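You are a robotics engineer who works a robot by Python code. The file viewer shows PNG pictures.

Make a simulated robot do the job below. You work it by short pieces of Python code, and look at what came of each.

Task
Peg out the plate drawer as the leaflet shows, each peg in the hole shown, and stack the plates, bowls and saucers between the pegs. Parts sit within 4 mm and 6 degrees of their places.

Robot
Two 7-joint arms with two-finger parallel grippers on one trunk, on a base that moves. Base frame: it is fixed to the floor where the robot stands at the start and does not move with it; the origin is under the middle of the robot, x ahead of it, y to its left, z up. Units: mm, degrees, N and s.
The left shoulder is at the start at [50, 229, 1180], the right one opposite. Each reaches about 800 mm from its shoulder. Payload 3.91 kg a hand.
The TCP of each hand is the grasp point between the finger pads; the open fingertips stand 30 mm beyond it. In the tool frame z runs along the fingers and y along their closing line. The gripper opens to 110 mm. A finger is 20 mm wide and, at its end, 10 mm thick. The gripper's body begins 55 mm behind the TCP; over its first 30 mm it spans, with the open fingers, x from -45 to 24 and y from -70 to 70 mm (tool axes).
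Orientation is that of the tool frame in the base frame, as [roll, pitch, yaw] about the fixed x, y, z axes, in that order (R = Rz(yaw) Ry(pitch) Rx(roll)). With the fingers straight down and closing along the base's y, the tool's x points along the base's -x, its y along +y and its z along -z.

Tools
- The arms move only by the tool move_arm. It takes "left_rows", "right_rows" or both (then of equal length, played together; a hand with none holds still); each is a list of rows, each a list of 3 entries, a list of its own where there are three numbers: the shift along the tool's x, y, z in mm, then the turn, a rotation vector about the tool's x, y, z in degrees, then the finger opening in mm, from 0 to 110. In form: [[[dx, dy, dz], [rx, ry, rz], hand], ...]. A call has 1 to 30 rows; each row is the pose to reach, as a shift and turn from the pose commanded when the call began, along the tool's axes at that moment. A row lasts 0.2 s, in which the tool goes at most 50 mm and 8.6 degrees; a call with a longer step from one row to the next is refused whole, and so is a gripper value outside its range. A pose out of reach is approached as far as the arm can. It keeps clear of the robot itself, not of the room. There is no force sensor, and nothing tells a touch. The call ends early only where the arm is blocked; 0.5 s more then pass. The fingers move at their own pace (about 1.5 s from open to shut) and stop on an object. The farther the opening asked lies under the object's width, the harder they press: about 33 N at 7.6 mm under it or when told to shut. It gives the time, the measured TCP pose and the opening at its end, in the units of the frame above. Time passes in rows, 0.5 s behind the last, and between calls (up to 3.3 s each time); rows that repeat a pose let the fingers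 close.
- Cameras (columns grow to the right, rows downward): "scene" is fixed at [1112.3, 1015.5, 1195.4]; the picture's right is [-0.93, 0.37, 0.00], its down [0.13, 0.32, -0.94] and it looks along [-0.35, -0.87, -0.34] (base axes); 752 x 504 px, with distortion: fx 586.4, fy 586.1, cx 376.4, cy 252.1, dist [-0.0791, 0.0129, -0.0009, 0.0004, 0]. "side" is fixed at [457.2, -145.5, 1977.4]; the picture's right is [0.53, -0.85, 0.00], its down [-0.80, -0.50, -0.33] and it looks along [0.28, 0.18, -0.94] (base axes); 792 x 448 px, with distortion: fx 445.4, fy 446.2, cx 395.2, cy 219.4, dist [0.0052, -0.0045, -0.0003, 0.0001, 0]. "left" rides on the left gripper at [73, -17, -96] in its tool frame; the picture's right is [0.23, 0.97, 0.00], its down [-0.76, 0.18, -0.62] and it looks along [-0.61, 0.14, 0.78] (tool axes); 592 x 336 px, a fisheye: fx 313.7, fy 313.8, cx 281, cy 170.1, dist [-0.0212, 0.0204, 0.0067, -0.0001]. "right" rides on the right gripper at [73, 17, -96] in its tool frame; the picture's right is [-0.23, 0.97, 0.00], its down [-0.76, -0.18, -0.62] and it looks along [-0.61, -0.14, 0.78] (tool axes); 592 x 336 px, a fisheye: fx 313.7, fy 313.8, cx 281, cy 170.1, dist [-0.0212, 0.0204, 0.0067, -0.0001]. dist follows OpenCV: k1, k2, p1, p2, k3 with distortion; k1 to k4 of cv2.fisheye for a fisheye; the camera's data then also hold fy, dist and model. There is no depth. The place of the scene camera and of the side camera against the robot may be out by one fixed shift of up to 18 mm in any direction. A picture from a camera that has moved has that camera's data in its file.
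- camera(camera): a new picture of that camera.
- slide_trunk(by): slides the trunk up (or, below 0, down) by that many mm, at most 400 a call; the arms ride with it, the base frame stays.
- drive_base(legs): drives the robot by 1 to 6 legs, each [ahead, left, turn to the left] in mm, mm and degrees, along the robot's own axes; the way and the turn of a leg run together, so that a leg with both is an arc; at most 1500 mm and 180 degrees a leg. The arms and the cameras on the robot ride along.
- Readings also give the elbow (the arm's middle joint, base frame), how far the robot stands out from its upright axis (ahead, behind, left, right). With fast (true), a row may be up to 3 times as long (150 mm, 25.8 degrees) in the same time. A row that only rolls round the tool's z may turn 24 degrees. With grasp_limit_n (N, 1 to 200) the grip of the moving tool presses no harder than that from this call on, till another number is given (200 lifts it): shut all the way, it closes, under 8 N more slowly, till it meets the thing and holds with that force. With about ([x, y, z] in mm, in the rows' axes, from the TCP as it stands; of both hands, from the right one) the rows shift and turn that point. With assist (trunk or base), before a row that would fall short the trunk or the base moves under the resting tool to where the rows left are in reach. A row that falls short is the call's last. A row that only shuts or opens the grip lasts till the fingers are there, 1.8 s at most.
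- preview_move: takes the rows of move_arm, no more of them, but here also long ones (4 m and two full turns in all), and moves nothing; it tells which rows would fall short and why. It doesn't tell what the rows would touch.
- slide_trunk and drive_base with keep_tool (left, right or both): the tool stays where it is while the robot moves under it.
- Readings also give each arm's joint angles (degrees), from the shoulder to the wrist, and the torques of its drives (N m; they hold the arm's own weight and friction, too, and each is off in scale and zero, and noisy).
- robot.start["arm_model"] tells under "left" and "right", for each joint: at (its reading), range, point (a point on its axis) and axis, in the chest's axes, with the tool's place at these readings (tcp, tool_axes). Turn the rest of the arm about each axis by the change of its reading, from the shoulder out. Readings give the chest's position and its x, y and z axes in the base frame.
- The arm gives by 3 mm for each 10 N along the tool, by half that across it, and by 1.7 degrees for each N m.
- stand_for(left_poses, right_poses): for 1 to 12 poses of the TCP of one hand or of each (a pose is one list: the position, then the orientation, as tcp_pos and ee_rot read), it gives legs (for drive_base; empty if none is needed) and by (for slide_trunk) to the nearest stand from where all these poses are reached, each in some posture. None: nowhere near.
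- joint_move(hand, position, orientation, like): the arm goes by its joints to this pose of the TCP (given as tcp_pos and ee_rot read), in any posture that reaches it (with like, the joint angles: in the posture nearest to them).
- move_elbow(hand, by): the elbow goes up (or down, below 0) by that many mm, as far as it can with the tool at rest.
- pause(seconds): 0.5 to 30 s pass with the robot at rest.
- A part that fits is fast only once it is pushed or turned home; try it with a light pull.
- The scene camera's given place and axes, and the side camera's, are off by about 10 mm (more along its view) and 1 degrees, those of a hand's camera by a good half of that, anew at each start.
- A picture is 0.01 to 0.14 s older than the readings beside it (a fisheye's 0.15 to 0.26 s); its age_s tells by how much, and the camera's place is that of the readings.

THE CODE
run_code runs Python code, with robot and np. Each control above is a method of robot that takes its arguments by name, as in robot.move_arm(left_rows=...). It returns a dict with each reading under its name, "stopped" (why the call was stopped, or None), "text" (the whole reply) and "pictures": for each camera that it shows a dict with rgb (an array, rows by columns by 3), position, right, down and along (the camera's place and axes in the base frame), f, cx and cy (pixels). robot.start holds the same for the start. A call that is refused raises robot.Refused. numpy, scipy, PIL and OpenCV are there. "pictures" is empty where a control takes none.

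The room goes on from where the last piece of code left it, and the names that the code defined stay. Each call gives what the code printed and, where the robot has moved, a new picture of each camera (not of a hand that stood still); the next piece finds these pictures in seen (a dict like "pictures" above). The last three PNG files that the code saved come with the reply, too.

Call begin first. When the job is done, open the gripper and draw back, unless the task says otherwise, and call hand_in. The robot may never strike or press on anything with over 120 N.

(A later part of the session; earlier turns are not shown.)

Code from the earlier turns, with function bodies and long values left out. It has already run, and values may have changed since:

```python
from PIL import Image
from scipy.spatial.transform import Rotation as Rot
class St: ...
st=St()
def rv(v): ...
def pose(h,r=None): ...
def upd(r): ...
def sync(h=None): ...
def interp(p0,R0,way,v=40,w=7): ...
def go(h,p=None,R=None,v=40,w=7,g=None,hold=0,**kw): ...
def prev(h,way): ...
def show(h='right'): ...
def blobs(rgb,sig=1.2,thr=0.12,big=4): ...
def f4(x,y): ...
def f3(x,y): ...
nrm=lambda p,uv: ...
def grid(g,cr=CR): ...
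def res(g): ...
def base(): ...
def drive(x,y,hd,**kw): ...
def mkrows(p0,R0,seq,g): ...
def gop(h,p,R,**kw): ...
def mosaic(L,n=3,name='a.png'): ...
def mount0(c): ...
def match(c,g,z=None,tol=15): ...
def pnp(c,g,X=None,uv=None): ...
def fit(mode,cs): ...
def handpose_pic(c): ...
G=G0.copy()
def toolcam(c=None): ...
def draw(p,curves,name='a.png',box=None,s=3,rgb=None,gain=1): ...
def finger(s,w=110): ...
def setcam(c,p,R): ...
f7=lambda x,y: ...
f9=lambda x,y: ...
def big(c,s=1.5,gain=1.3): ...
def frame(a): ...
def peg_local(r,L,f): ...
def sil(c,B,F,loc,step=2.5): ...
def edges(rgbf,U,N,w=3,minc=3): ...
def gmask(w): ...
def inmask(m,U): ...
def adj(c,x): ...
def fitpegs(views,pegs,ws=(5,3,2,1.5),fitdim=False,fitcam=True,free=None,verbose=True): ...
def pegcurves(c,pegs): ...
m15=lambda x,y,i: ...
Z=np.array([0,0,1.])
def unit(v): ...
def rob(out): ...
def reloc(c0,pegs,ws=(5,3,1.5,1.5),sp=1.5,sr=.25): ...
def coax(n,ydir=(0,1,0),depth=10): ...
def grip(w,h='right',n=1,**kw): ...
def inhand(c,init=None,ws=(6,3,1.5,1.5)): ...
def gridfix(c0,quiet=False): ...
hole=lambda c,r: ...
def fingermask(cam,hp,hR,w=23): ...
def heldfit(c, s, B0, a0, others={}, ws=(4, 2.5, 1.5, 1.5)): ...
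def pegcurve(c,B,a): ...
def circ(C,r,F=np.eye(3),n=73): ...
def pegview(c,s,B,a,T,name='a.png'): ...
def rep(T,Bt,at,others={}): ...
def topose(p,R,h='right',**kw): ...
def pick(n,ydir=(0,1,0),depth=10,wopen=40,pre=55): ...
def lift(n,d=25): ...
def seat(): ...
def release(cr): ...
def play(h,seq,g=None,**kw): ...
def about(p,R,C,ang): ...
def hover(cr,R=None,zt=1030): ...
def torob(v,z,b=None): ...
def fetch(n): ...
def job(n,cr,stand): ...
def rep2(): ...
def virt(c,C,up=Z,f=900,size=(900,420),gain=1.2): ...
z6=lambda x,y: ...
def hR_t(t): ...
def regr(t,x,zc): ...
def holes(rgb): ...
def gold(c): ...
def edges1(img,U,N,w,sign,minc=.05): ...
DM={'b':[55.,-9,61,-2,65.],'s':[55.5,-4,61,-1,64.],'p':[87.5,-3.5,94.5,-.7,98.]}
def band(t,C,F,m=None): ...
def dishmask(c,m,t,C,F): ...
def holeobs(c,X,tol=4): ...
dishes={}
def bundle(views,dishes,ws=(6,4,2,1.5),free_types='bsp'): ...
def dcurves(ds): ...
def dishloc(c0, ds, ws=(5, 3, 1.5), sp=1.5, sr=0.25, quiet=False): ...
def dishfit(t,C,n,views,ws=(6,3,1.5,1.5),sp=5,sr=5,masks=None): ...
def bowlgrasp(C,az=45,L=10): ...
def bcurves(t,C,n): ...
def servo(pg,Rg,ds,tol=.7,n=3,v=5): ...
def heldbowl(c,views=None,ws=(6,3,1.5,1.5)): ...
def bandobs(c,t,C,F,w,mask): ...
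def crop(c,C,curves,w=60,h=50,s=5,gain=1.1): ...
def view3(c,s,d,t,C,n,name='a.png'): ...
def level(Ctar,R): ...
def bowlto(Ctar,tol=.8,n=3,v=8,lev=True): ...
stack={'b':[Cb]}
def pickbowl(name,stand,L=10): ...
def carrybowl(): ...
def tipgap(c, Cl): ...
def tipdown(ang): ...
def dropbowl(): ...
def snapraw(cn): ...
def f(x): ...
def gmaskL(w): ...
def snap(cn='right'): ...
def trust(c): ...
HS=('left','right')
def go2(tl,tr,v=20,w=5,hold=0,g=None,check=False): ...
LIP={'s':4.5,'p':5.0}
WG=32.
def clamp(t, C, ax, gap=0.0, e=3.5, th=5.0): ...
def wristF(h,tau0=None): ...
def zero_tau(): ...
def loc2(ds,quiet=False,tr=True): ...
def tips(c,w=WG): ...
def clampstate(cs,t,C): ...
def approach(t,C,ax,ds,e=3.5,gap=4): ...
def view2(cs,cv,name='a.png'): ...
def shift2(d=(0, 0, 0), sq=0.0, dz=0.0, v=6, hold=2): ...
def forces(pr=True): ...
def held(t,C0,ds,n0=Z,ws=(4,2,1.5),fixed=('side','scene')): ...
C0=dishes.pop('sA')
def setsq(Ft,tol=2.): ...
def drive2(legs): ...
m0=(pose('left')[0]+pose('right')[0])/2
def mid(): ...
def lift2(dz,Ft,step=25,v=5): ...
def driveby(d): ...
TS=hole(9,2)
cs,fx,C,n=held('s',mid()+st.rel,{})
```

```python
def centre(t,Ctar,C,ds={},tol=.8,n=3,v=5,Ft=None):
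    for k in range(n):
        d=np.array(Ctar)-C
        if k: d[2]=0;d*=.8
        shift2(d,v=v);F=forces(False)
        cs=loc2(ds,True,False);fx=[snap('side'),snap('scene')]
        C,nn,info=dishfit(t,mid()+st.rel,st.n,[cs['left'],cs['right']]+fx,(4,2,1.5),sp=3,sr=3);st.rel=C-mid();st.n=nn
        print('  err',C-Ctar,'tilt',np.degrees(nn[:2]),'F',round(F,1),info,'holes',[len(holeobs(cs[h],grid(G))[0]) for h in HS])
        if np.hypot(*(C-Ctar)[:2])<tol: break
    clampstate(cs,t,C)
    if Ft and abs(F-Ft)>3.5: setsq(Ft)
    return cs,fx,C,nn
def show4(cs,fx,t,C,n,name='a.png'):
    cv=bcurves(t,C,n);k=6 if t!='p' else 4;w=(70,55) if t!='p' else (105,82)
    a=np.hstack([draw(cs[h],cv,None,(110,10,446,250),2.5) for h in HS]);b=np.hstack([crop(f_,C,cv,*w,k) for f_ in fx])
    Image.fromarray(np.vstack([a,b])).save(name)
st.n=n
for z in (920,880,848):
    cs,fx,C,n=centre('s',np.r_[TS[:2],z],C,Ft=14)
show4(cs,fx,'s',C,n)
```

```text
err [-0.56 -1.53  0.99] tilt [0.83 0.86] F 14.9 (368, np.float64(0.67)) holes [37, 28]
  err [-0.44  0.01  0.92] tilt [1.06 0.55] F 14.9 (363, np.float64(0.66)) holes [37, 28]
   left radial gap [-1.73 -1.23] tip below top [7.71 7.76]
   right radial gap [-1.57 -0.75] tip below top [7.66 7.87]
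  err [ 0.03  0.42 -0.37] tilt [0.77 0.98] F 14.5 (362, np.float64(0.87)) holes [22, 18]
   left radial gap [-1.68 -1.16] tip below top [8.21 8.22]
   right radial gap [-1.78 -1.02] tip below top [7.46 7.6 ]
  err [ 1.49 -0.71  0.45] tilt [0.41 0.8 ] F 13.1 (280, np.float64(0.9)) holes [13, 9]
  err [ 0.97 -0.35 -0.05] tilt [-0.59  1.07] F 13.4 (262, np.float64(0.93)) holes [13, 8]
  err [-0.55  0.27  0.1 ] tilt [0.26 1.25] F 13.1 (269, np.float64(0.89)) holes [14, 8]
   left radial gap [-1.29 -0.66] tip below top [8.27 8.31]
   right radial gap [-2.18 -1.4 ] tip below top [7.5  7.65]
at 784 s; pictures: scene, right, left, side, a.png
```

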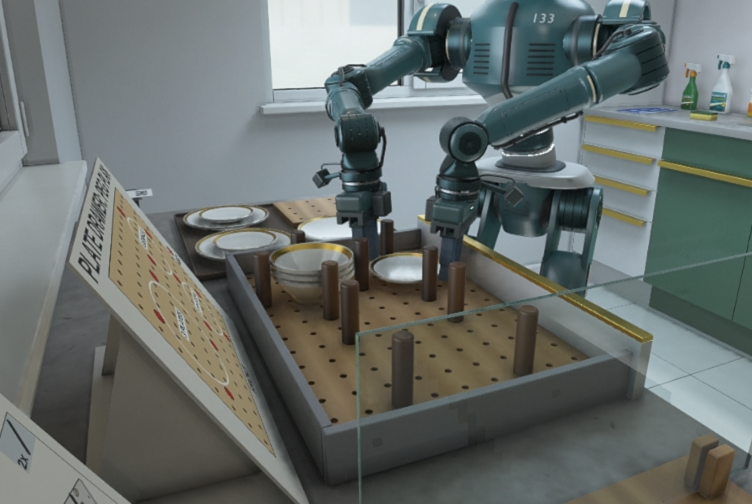

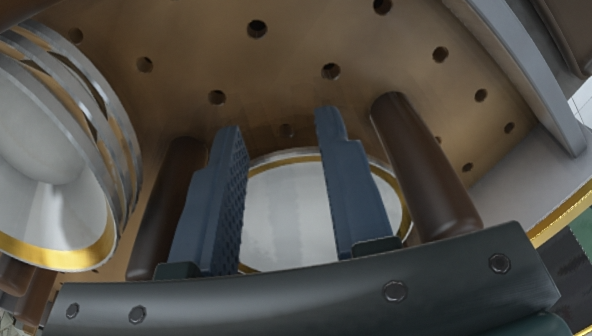

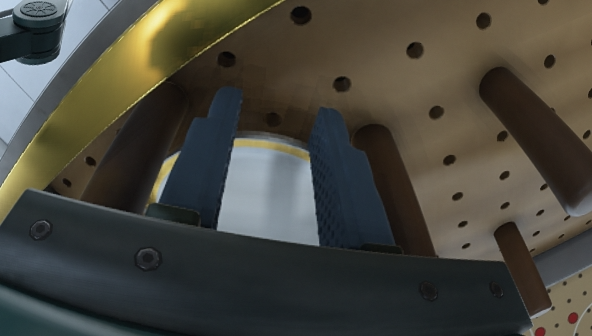

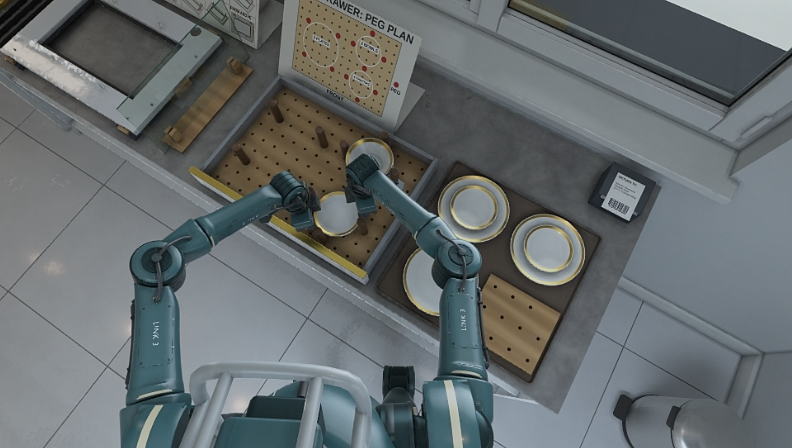

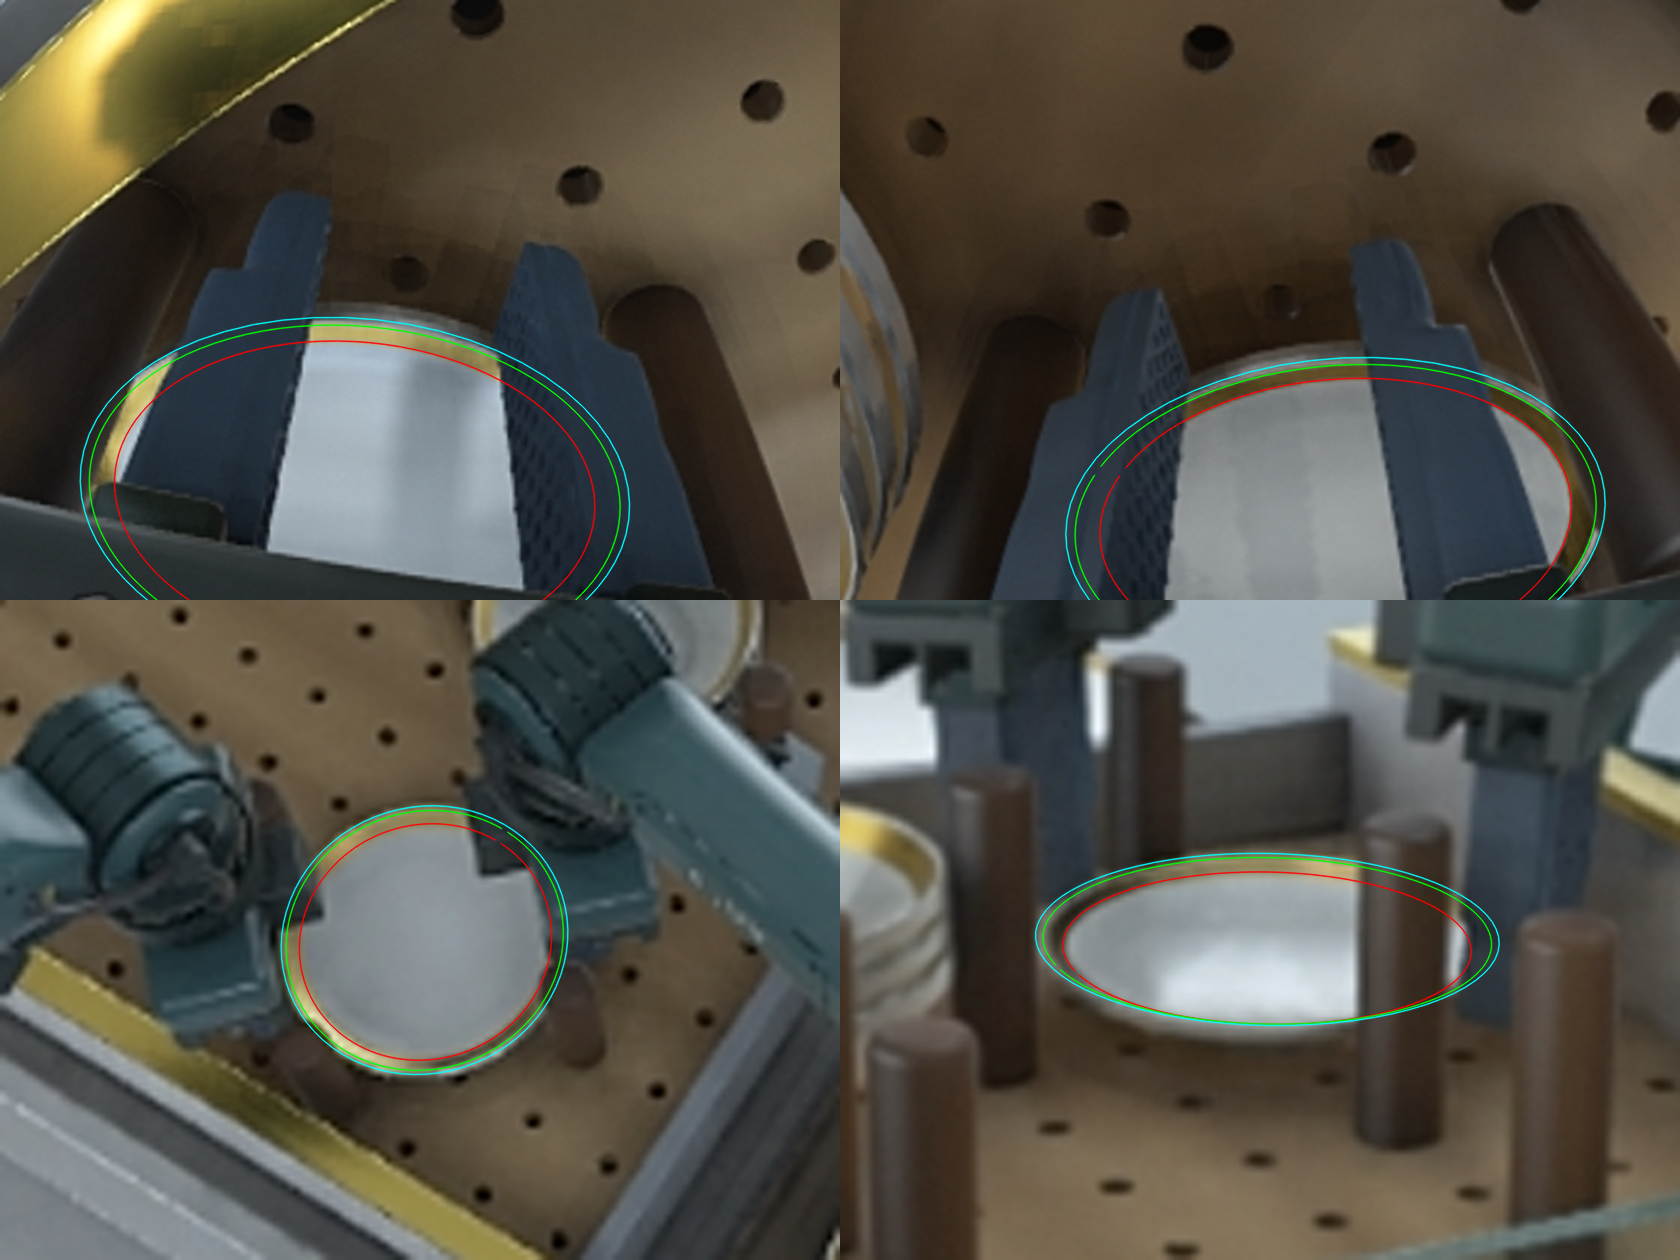

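```python
def touchdown(t,C,zs,lagmax=1.3):
    zc=C[2]
    for z in zs:
        shift2((0,0,z-zc),v=1.5);zc=z;F=forces(False)
        cs=loc2({},True,False);fx=[snap('side'),snap('scene')]
        C,nn,info=dishfit(t,mid()+st.rel,st.n,[cs['left'],cs['right']]+fx,(3,2,1.5),sp=3,sr=3);st.rel=C-mid();st.n=nn
        print('  cmd',round(z,1),'C',C,'tilt',np.degrees(nn[:2]),'F',round(F,1),'tips',[round(tips(cs[h])[:,2].mean(),1) for h in HS],'t1',st.r['left_joint torques'][0],st.r['right_joint torques'][0])
        if C[2]-z>lagmax: break
    return cs,fx,C,nn
cs,fx,C,n=touchdown('s',C,[844,842.5,841,839.5,838,836.5,835])
show4(cs,fx,'s',C,n)
```

```text
cmd 844 C [718.97 200.56 843.81] tilt [0.23 0.95] F 12.9 tips [np.float64(835.8), np.float64(836.1)] t1 16.54 21.65
  cmd 842.5 C [718.56 201.26 842.63] tilt [0.48 1.  ] F 13.2 tips [np.float64(834.3), np.float64(835.1)] t1 16.81 21.06
  cmd 841 C [718.18 201.32 841.46] tilt [0.45 0.87] F 13.6 tips [np.float64(833.4), np.float64(833.9)] t1 16.75 21.51
  cmd 839.5 C [718.32 200.93 840.27] tilt [0.54 1.02] F 13.9 tips [np.float64(832.1), np.float64(832.7)] t1 16.69 20.78
  cmd 838 C [718.44 200.89 839.99] tilt [-0.22  0.67] F 13.8 tips [np.float64(831.8), np.float64(832.5)] t1 15.68 19.15
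at 788 s; pictures: scene, right, left, side, a.png
```

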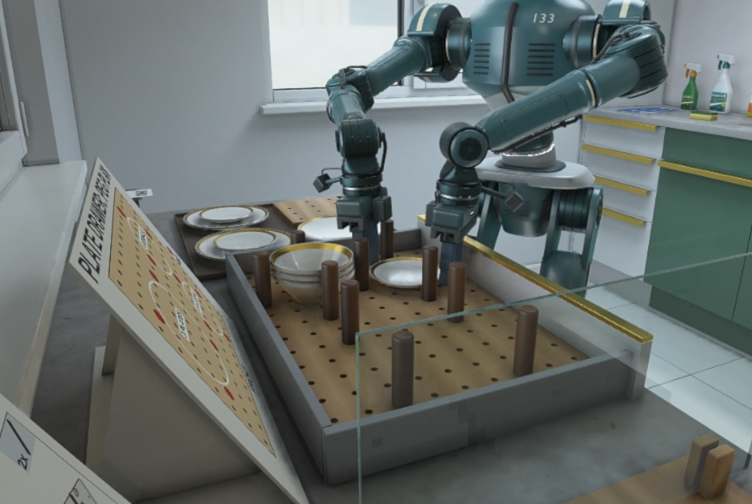

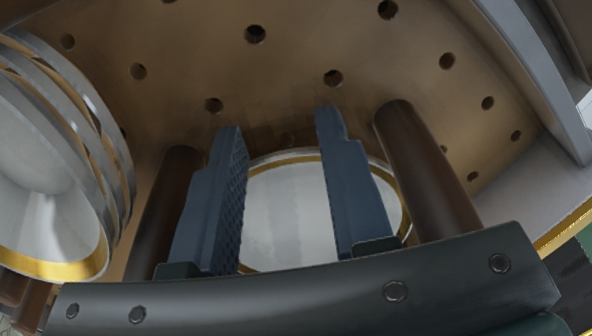

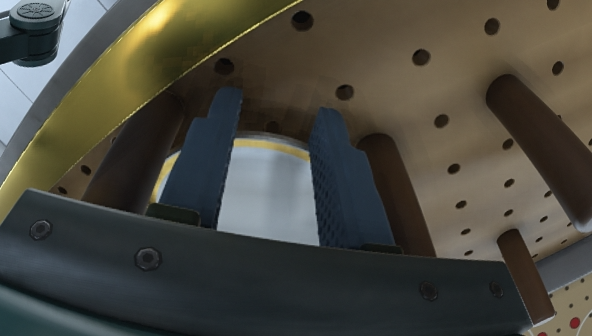

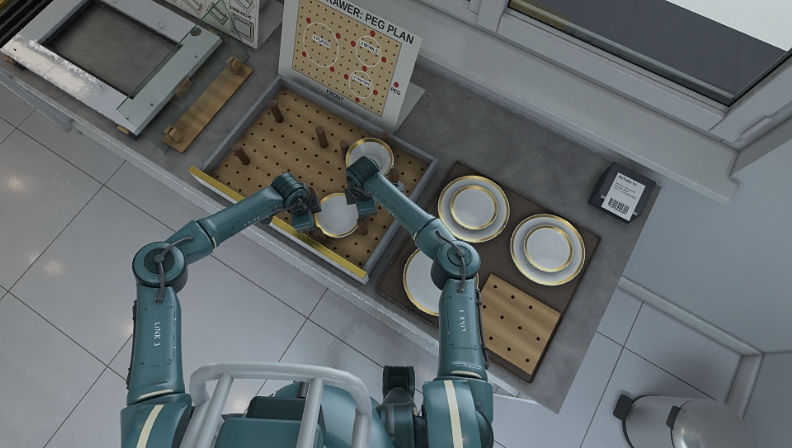

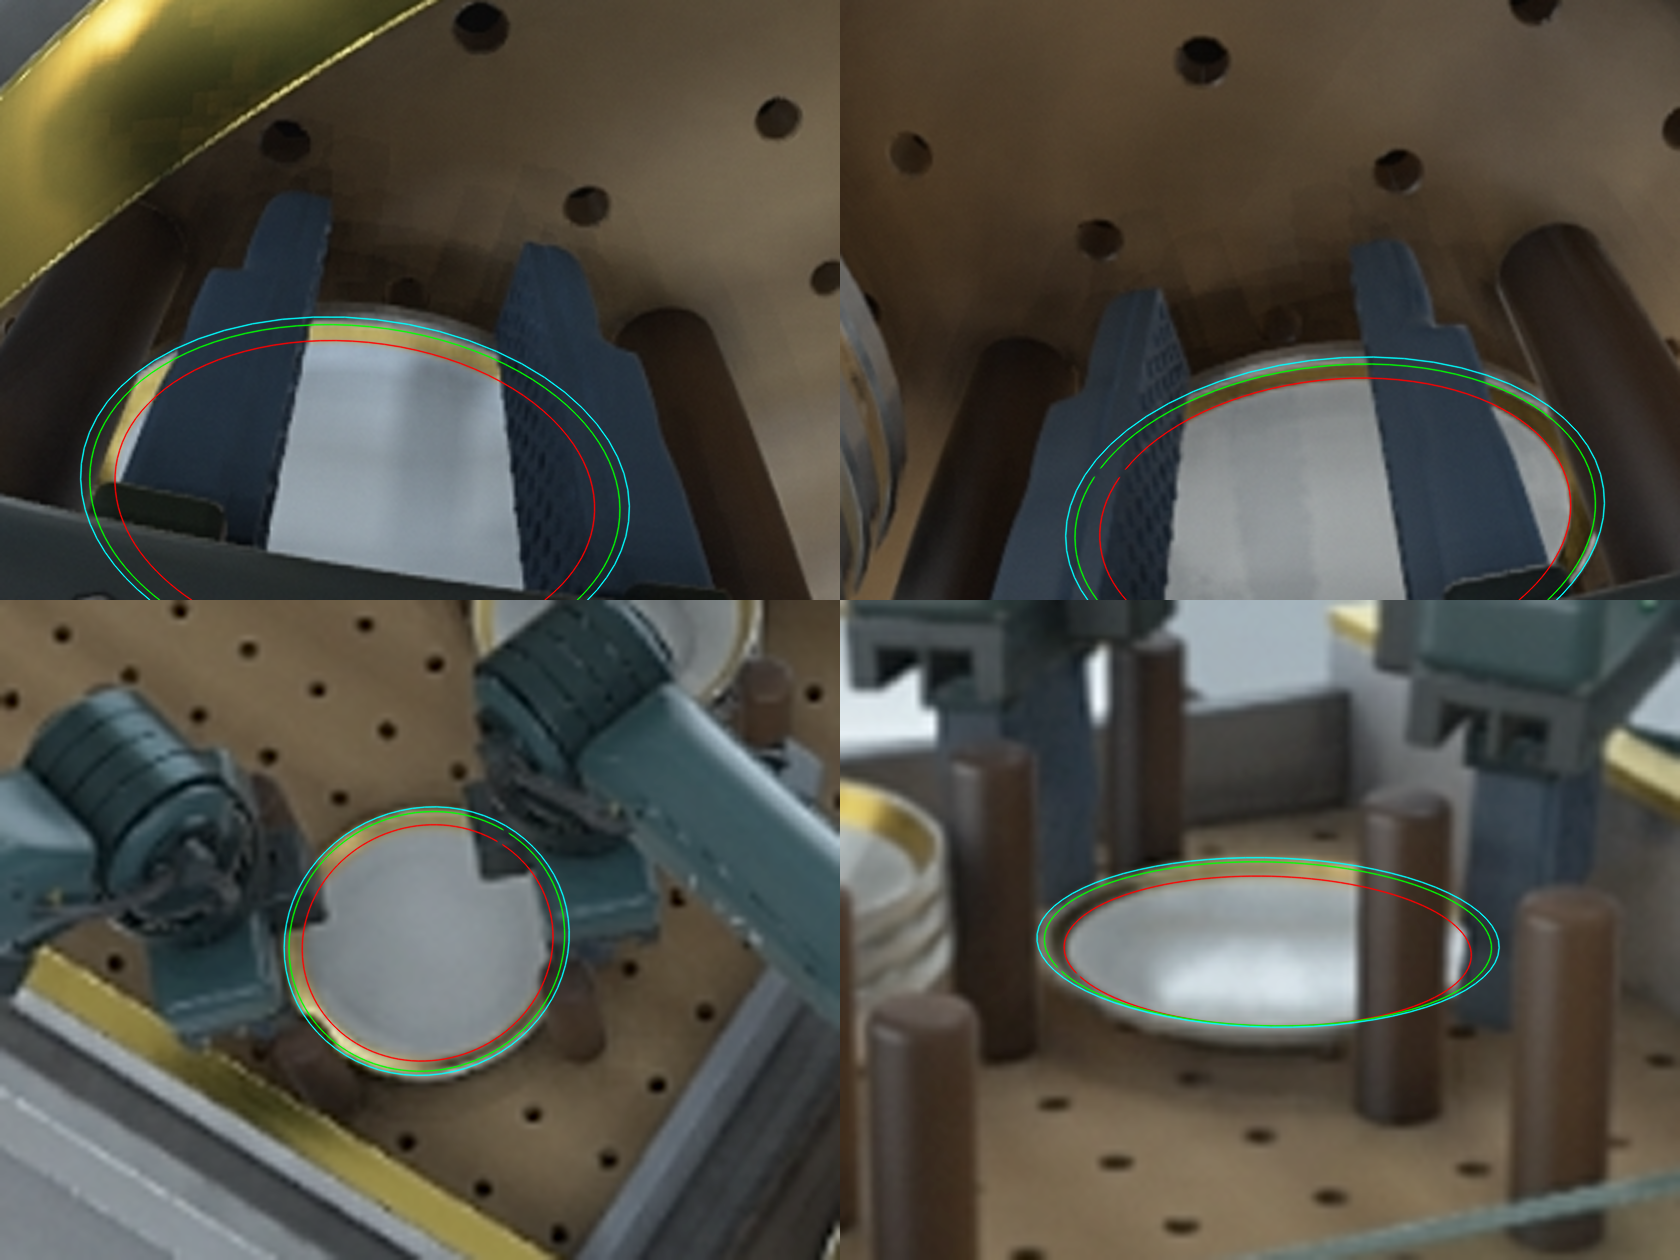

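```python
def unclamp(t,C,up=1.):
    shift2((0,0,up),v=1,hold=0)
    for k in range(8):
        F=forces(False)
        if F<1.: break
        shift2(sq=-min(2.5,max(1.,F/2.3)),v=1,hold=1)
    shift2(sq=-3,v=1.5);forces()
    cs=loc2({},True,True);clampstate(cs,t,C)
    shift2((0,0,15),v=4,hold=1);shift2((0,0,30),sq=-2,v=10,hold=2)
    cs=loc2({},True,True);fx=[snap('side'),snap('scene')]
    C,nn,info=dishfit(t,C,Z,[cs['left'],cs['right']]+fx,(3,2,1.5),sp=3,sr=3)
    shift2((0,0,75),v=15,hold=1)
    return cs,fx,C,nn
cs,fx,C,n=unclamp('s',C);print(C-TS,np.degrees(n[:2]));stack['s']=[C];show4(cs,fx,'s',C,n)
```

```text
squeeze L,R [-0.11  0.27] sideways [-0.18  0.1 ] widths 31.9 32.3 span 155.1
   left radial gap [4.77 5.18] tip below top [6.43 6.51]
   right radial gap [1.33 1.41] tip below top [7.12 7.22]
[-2.61  0.73 19.62] [0.19 0.27]
at 798 s; pictures: scene, right, left, side, a.png
```

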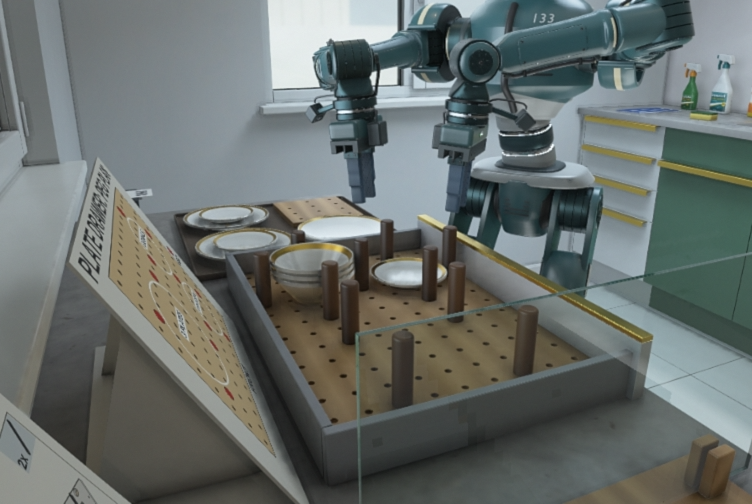

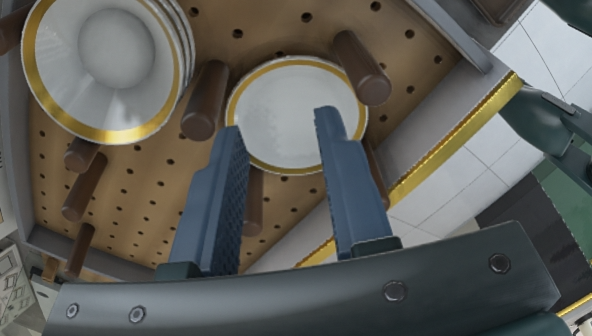

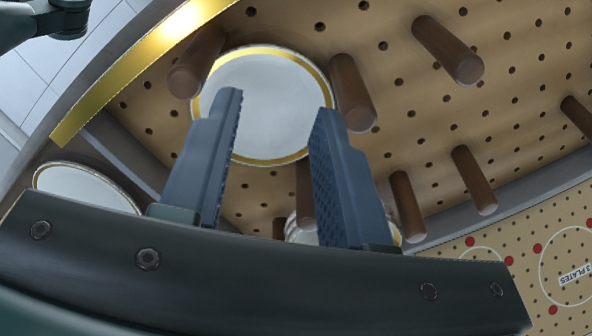

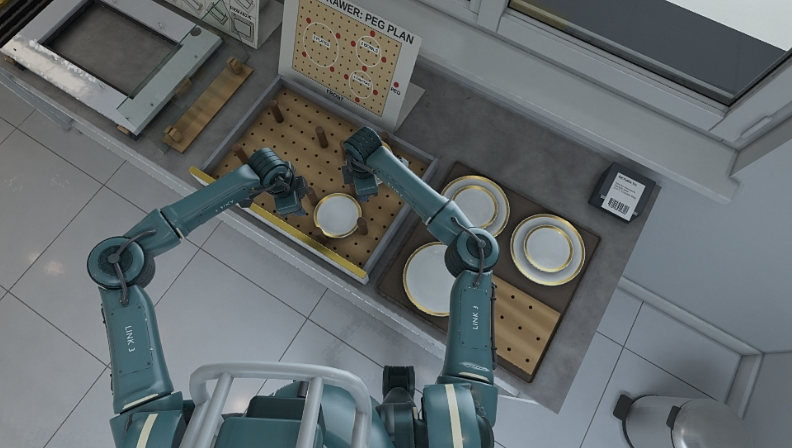

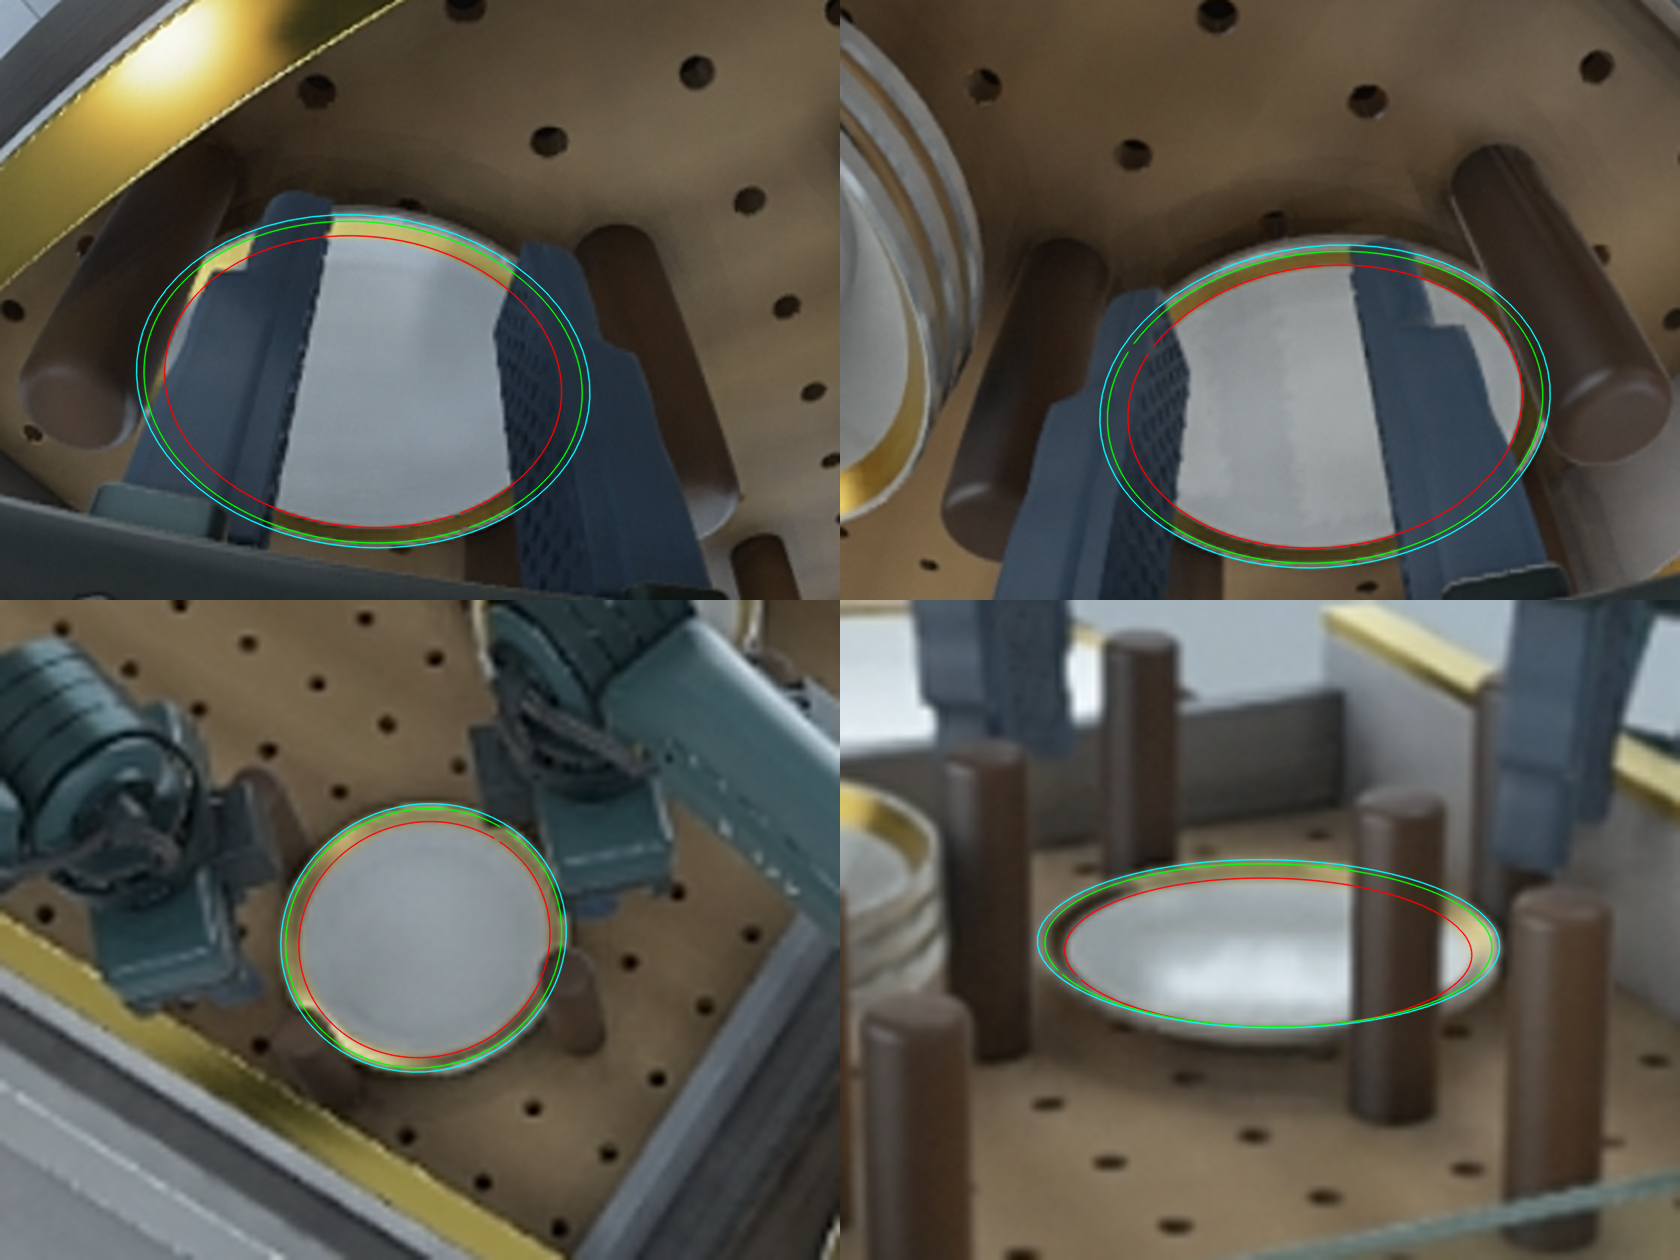

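```python
import inspect
print(DM,LIP,WG)
Image.fromarray(snap('side')['rgb']).resize((1584,896),Image.LANCZOS).save('a.png')
Image.fromarray(snap('scene')['rgb']).resize((1504,1008),Image.LANCZOS).save('b.png')
Image.fromarray(np.hstack([snap('left')['rgb'],snap('right')['rgb']])).save('c.png')
```

```text
{'b': [np.float64(56.25576914219511), np.float64(-8.352785383666616), np.float64(61.551486802281566), np.float64(-1.53516706877745), 64.3], 's': [np.float64(56.27511424576585), np.float64(-2.9739505587629034), np.float64(61.72478755003754), np.float64(-0.5325214431781905), 63.8], 'p': [np.float64(89.3612430406437), np.float64(-2.4410649506446886), np.float64(94.35811704021982), np.float64(-0.5871579166219567), 97.0]} {'s': 4.5, 'p': 5.0} 32.0
at 798 s; pictures: a.png, b.png, c.png
```

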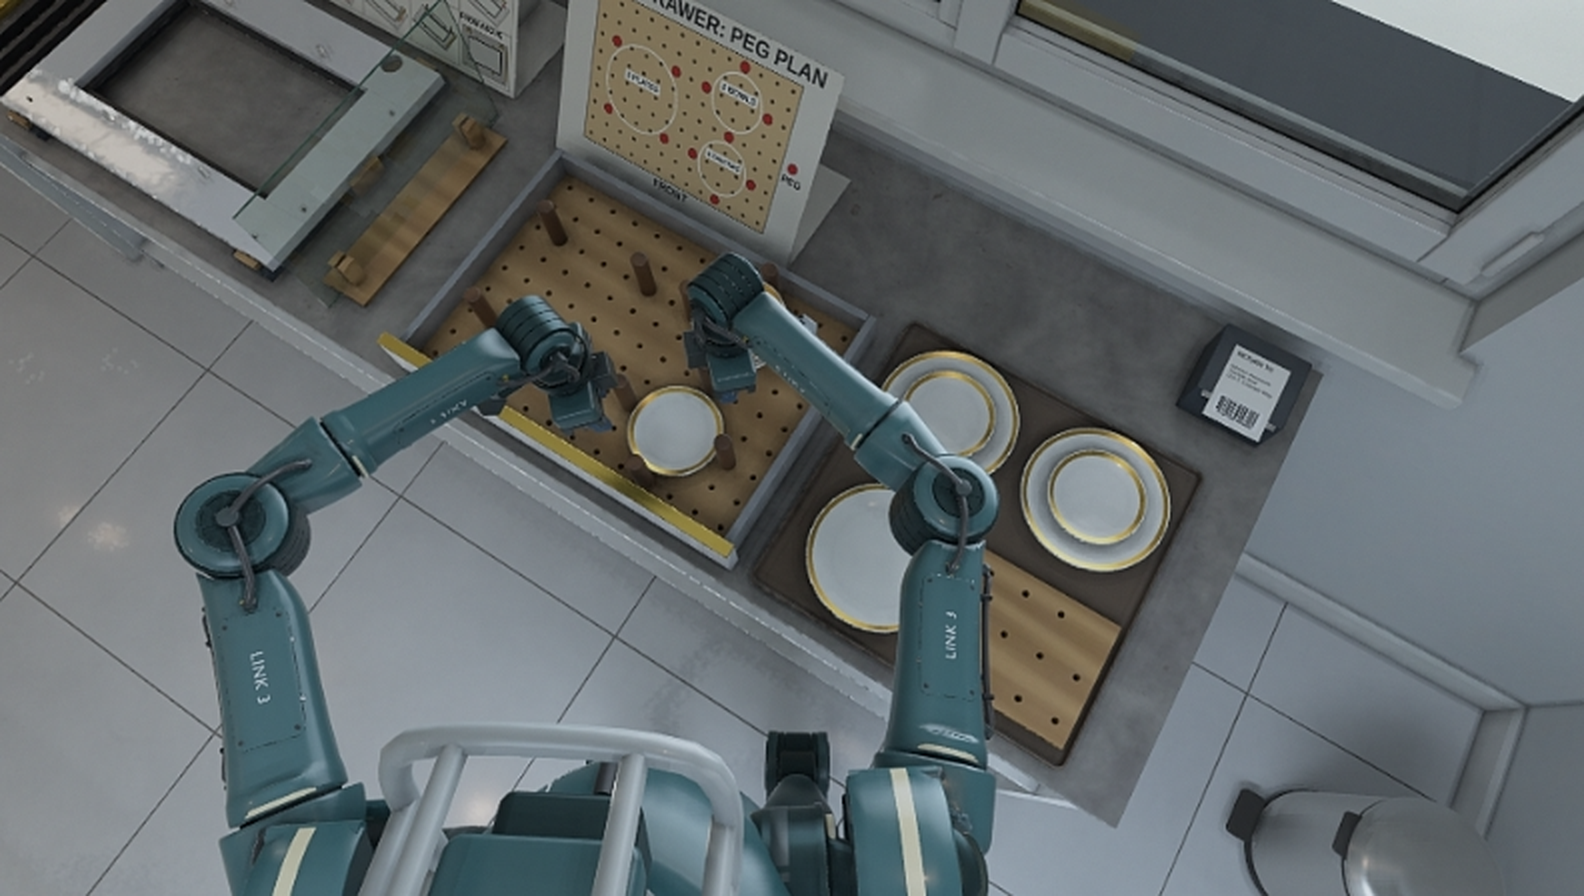

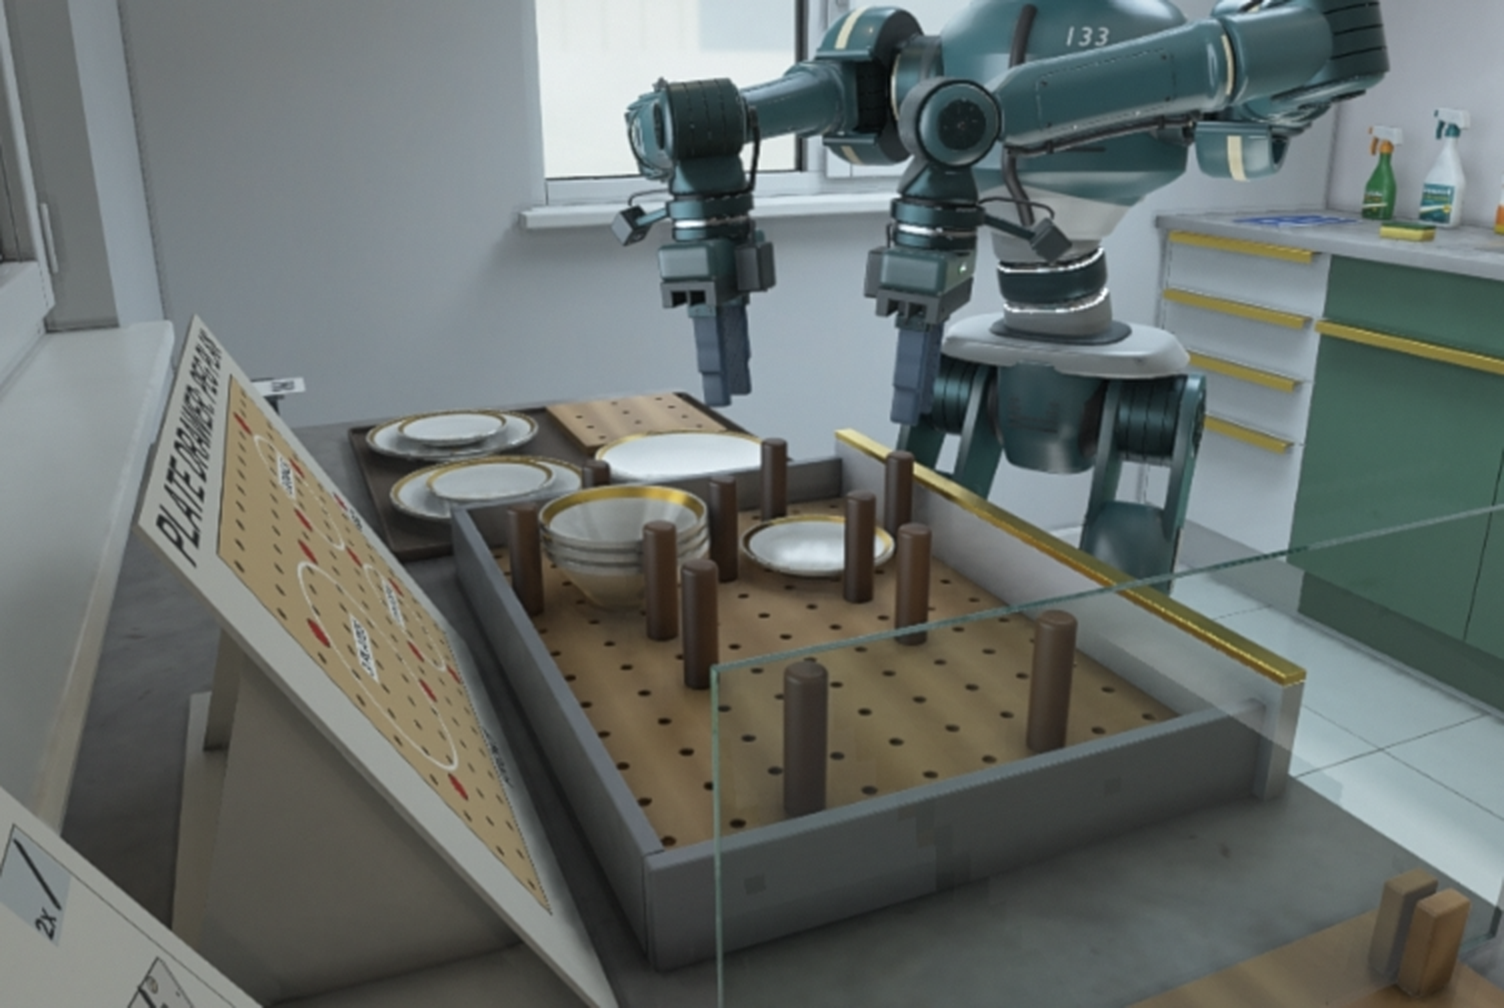

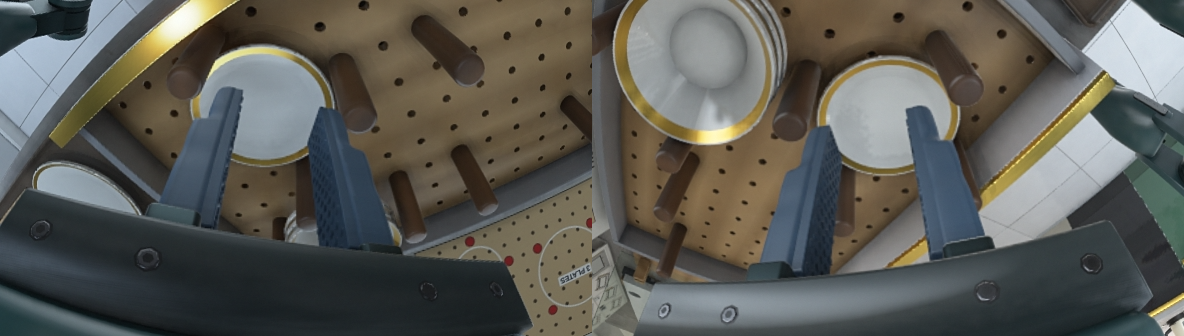

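```python
C=stack['s'][0].copy();ds={'sA':C}
Ct=np.r_[TS[:2],C[2]]
go2(*clamp('s',C+Z*60,135,gap=8),v=20,hold=1,check=True)
cs=approach('s',C,135,ds);zero_tau()
fx=[snap('side'),snap('scene')]
C1,nn,info=dishfit('s',C,Z,[cs['left'],cs['right']]+fx,(3,2,1.5),sp=3,sr=3);print(C1-Ct,info)
show4(cs,fx,'s',C1,nn)
```

```text
loc left n 22 17 rms 0.69 d [-0.04 -1.52  0.81 -0.06  0.01 -0.04] hand-cmd [0.57 0.13 0.15] [-0.39  0.05 -0.06]
loc right n 56 14 rms 0.85 d [ 0.33 -0.3  -0.17 -0.04  0.04 -0.12] hand-cmd [-0.42 -1.1   0.09] [-0.25 -0.06  0.05]
loc left n 20 14 rms 0.68 d [ 0.41 -1.53 -0.85 -0.02  0.04  0.07] hand-cmd [ 0.68 -0.57 -1.5 ] [ 0.36  0.35 -0.06]
loc right n 39 11 rms 0.8 d [ 0.46 -0.27 -0.6   0.11  0.05 -0.13] hand-cmd [-0.2   0.29 -0.34] [-0.1  -0.05  0.05]
   left radial gap [2.97 2.96] tip below top [-0.4 -0.4]
   right radial gap [3.3  3.29] tip below top [-1.66 -1.64]
   left radial gap [4.2  4.53] tip below top [7.33 7.44]
   right radial gap [3.62 3.79] tip below top [7.91 7.71]
[-2.4   0.68  0.05] (324, np.float64(0.88))
at 803 s; pictures: scene, right, left, side, a.png
```

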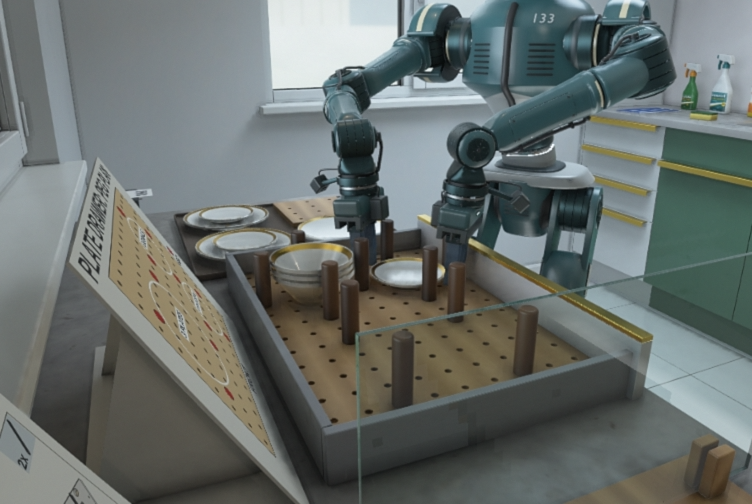

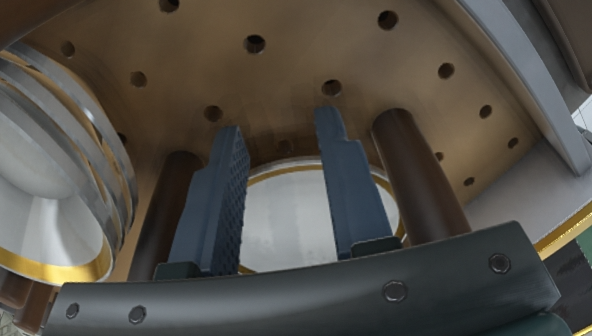

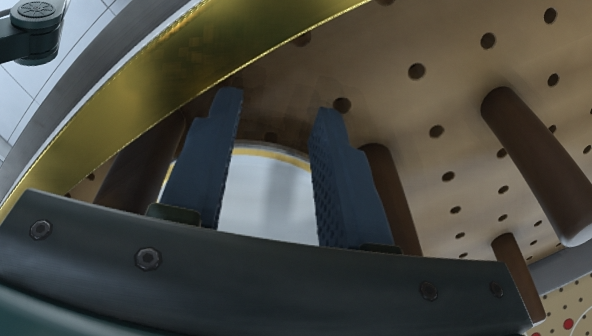

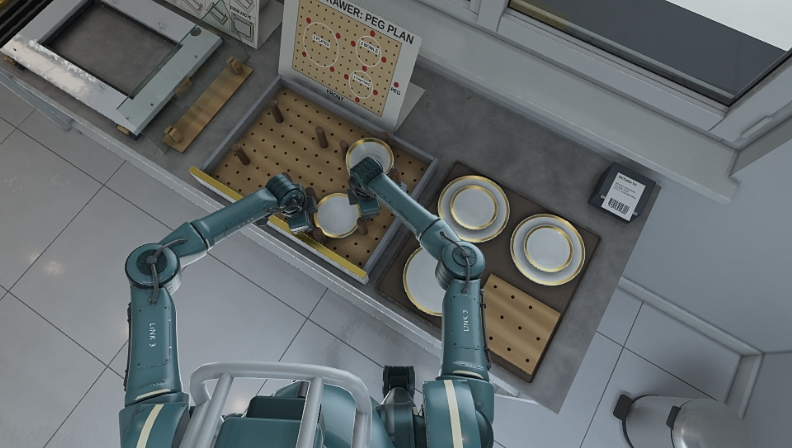

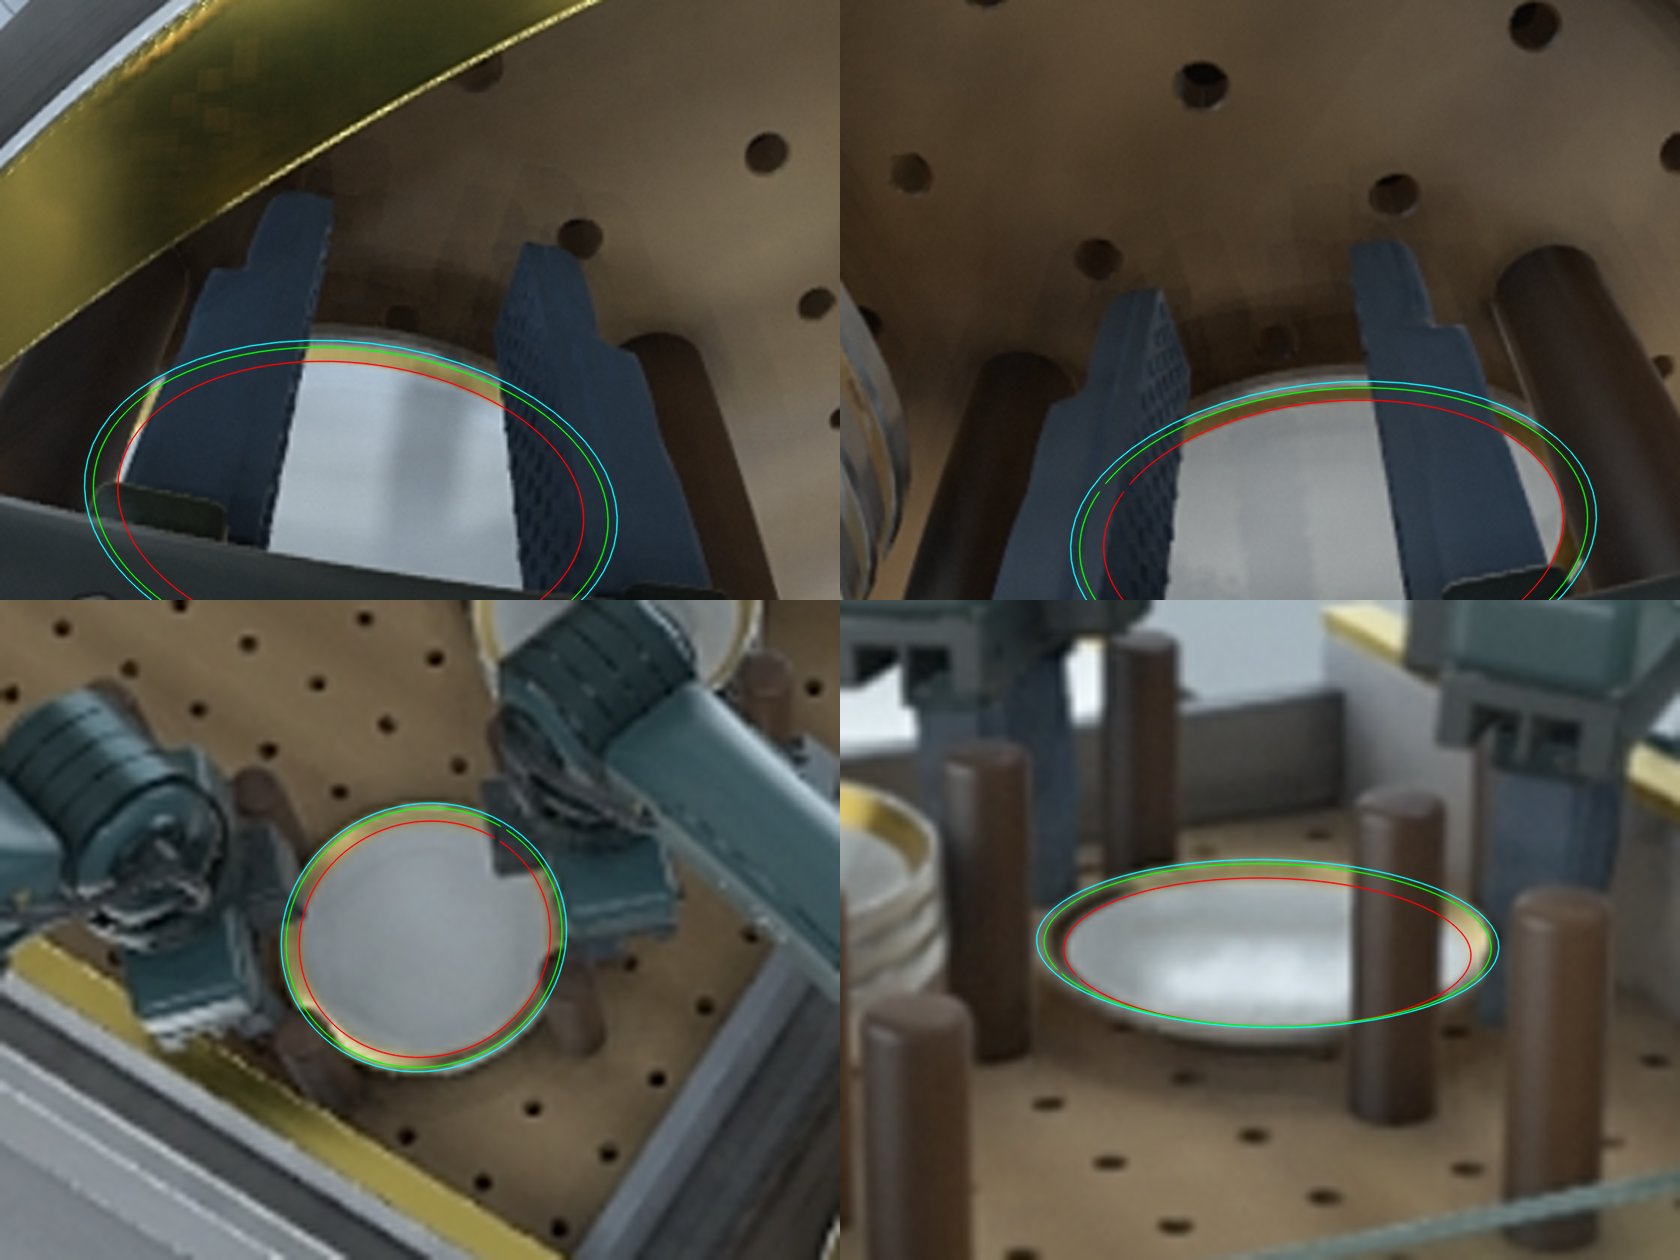

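```python
def meas(t,C,ws=(3,2,1.5)):
    cs=loc2({},True,False);fx=[snap('side'),snap('scene')]
    C,nn,info=dishfit(t,C,Z,[cs['left'],cs['right']]+fx,ws,sp=3,sr=3);return cs,fx,C,nn
def mv2(dl=(0,0,0),dr=(0,0,0),v=1.5,hold=2):
    return go2((st.cmd['left'][0]+np.array(dl,float),st.cmd['left'][1]),(st.cmd['right'][0]+np.array(dr,float),st.cmd['right'][1]),v=v,hold=hold)
u=np.array([.707,-.707,0]);C=C1
mv2(u*4,u*1.)
for k in range(7):
    cs,fx,C,nn=meas('s',C);e=C-Ct;print(k,e,'along',round(e@u,2),np.degrees(nn[:2]));forces()
    if e@u>-0.4: break
    mv2(u*.9)
show4(cs,fx,'s',C,nn)
```

```text
0 [-2.29  0.7   0.25] along -2.11 [-0.18  0.22]
   squeeze L,R [-0.02  0.02] sideways [-0.55 -0.04] widths 31.9 32.3 span 152.3
1 [-2.26  0.7   0.36] along -2.09 [-0.25  0.14]
   squeeze L,R [-0.05  0.05] sideways [-0.34 -0.08] widths 31.9 32.3 span 152.1
2 [-2.24  0.6   0.18] along -2.01 [-0.11  0.21]
   squeeze L,R [0.49 0.04] sideways [-0.44  0.02] widths 31.9 32.3 span 151.2
3 [-1.64 -0.03  0.11] along -1.14 [0.11 0.21]
   squeeze L,R [0.61 0.02] sideways [-0.51 -0.04] widths 31.9 32.3 span 149.6
4 [-0.5  -0.67  0.2 ] along 0.12 [-0.09  0.24]
   squeeze L,R [0.46 0.02] sideways [-0.85 -0.04] widths 31.9 32.3 span 150.4
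at 807 s; pictures: scene, left, side, a.png
```

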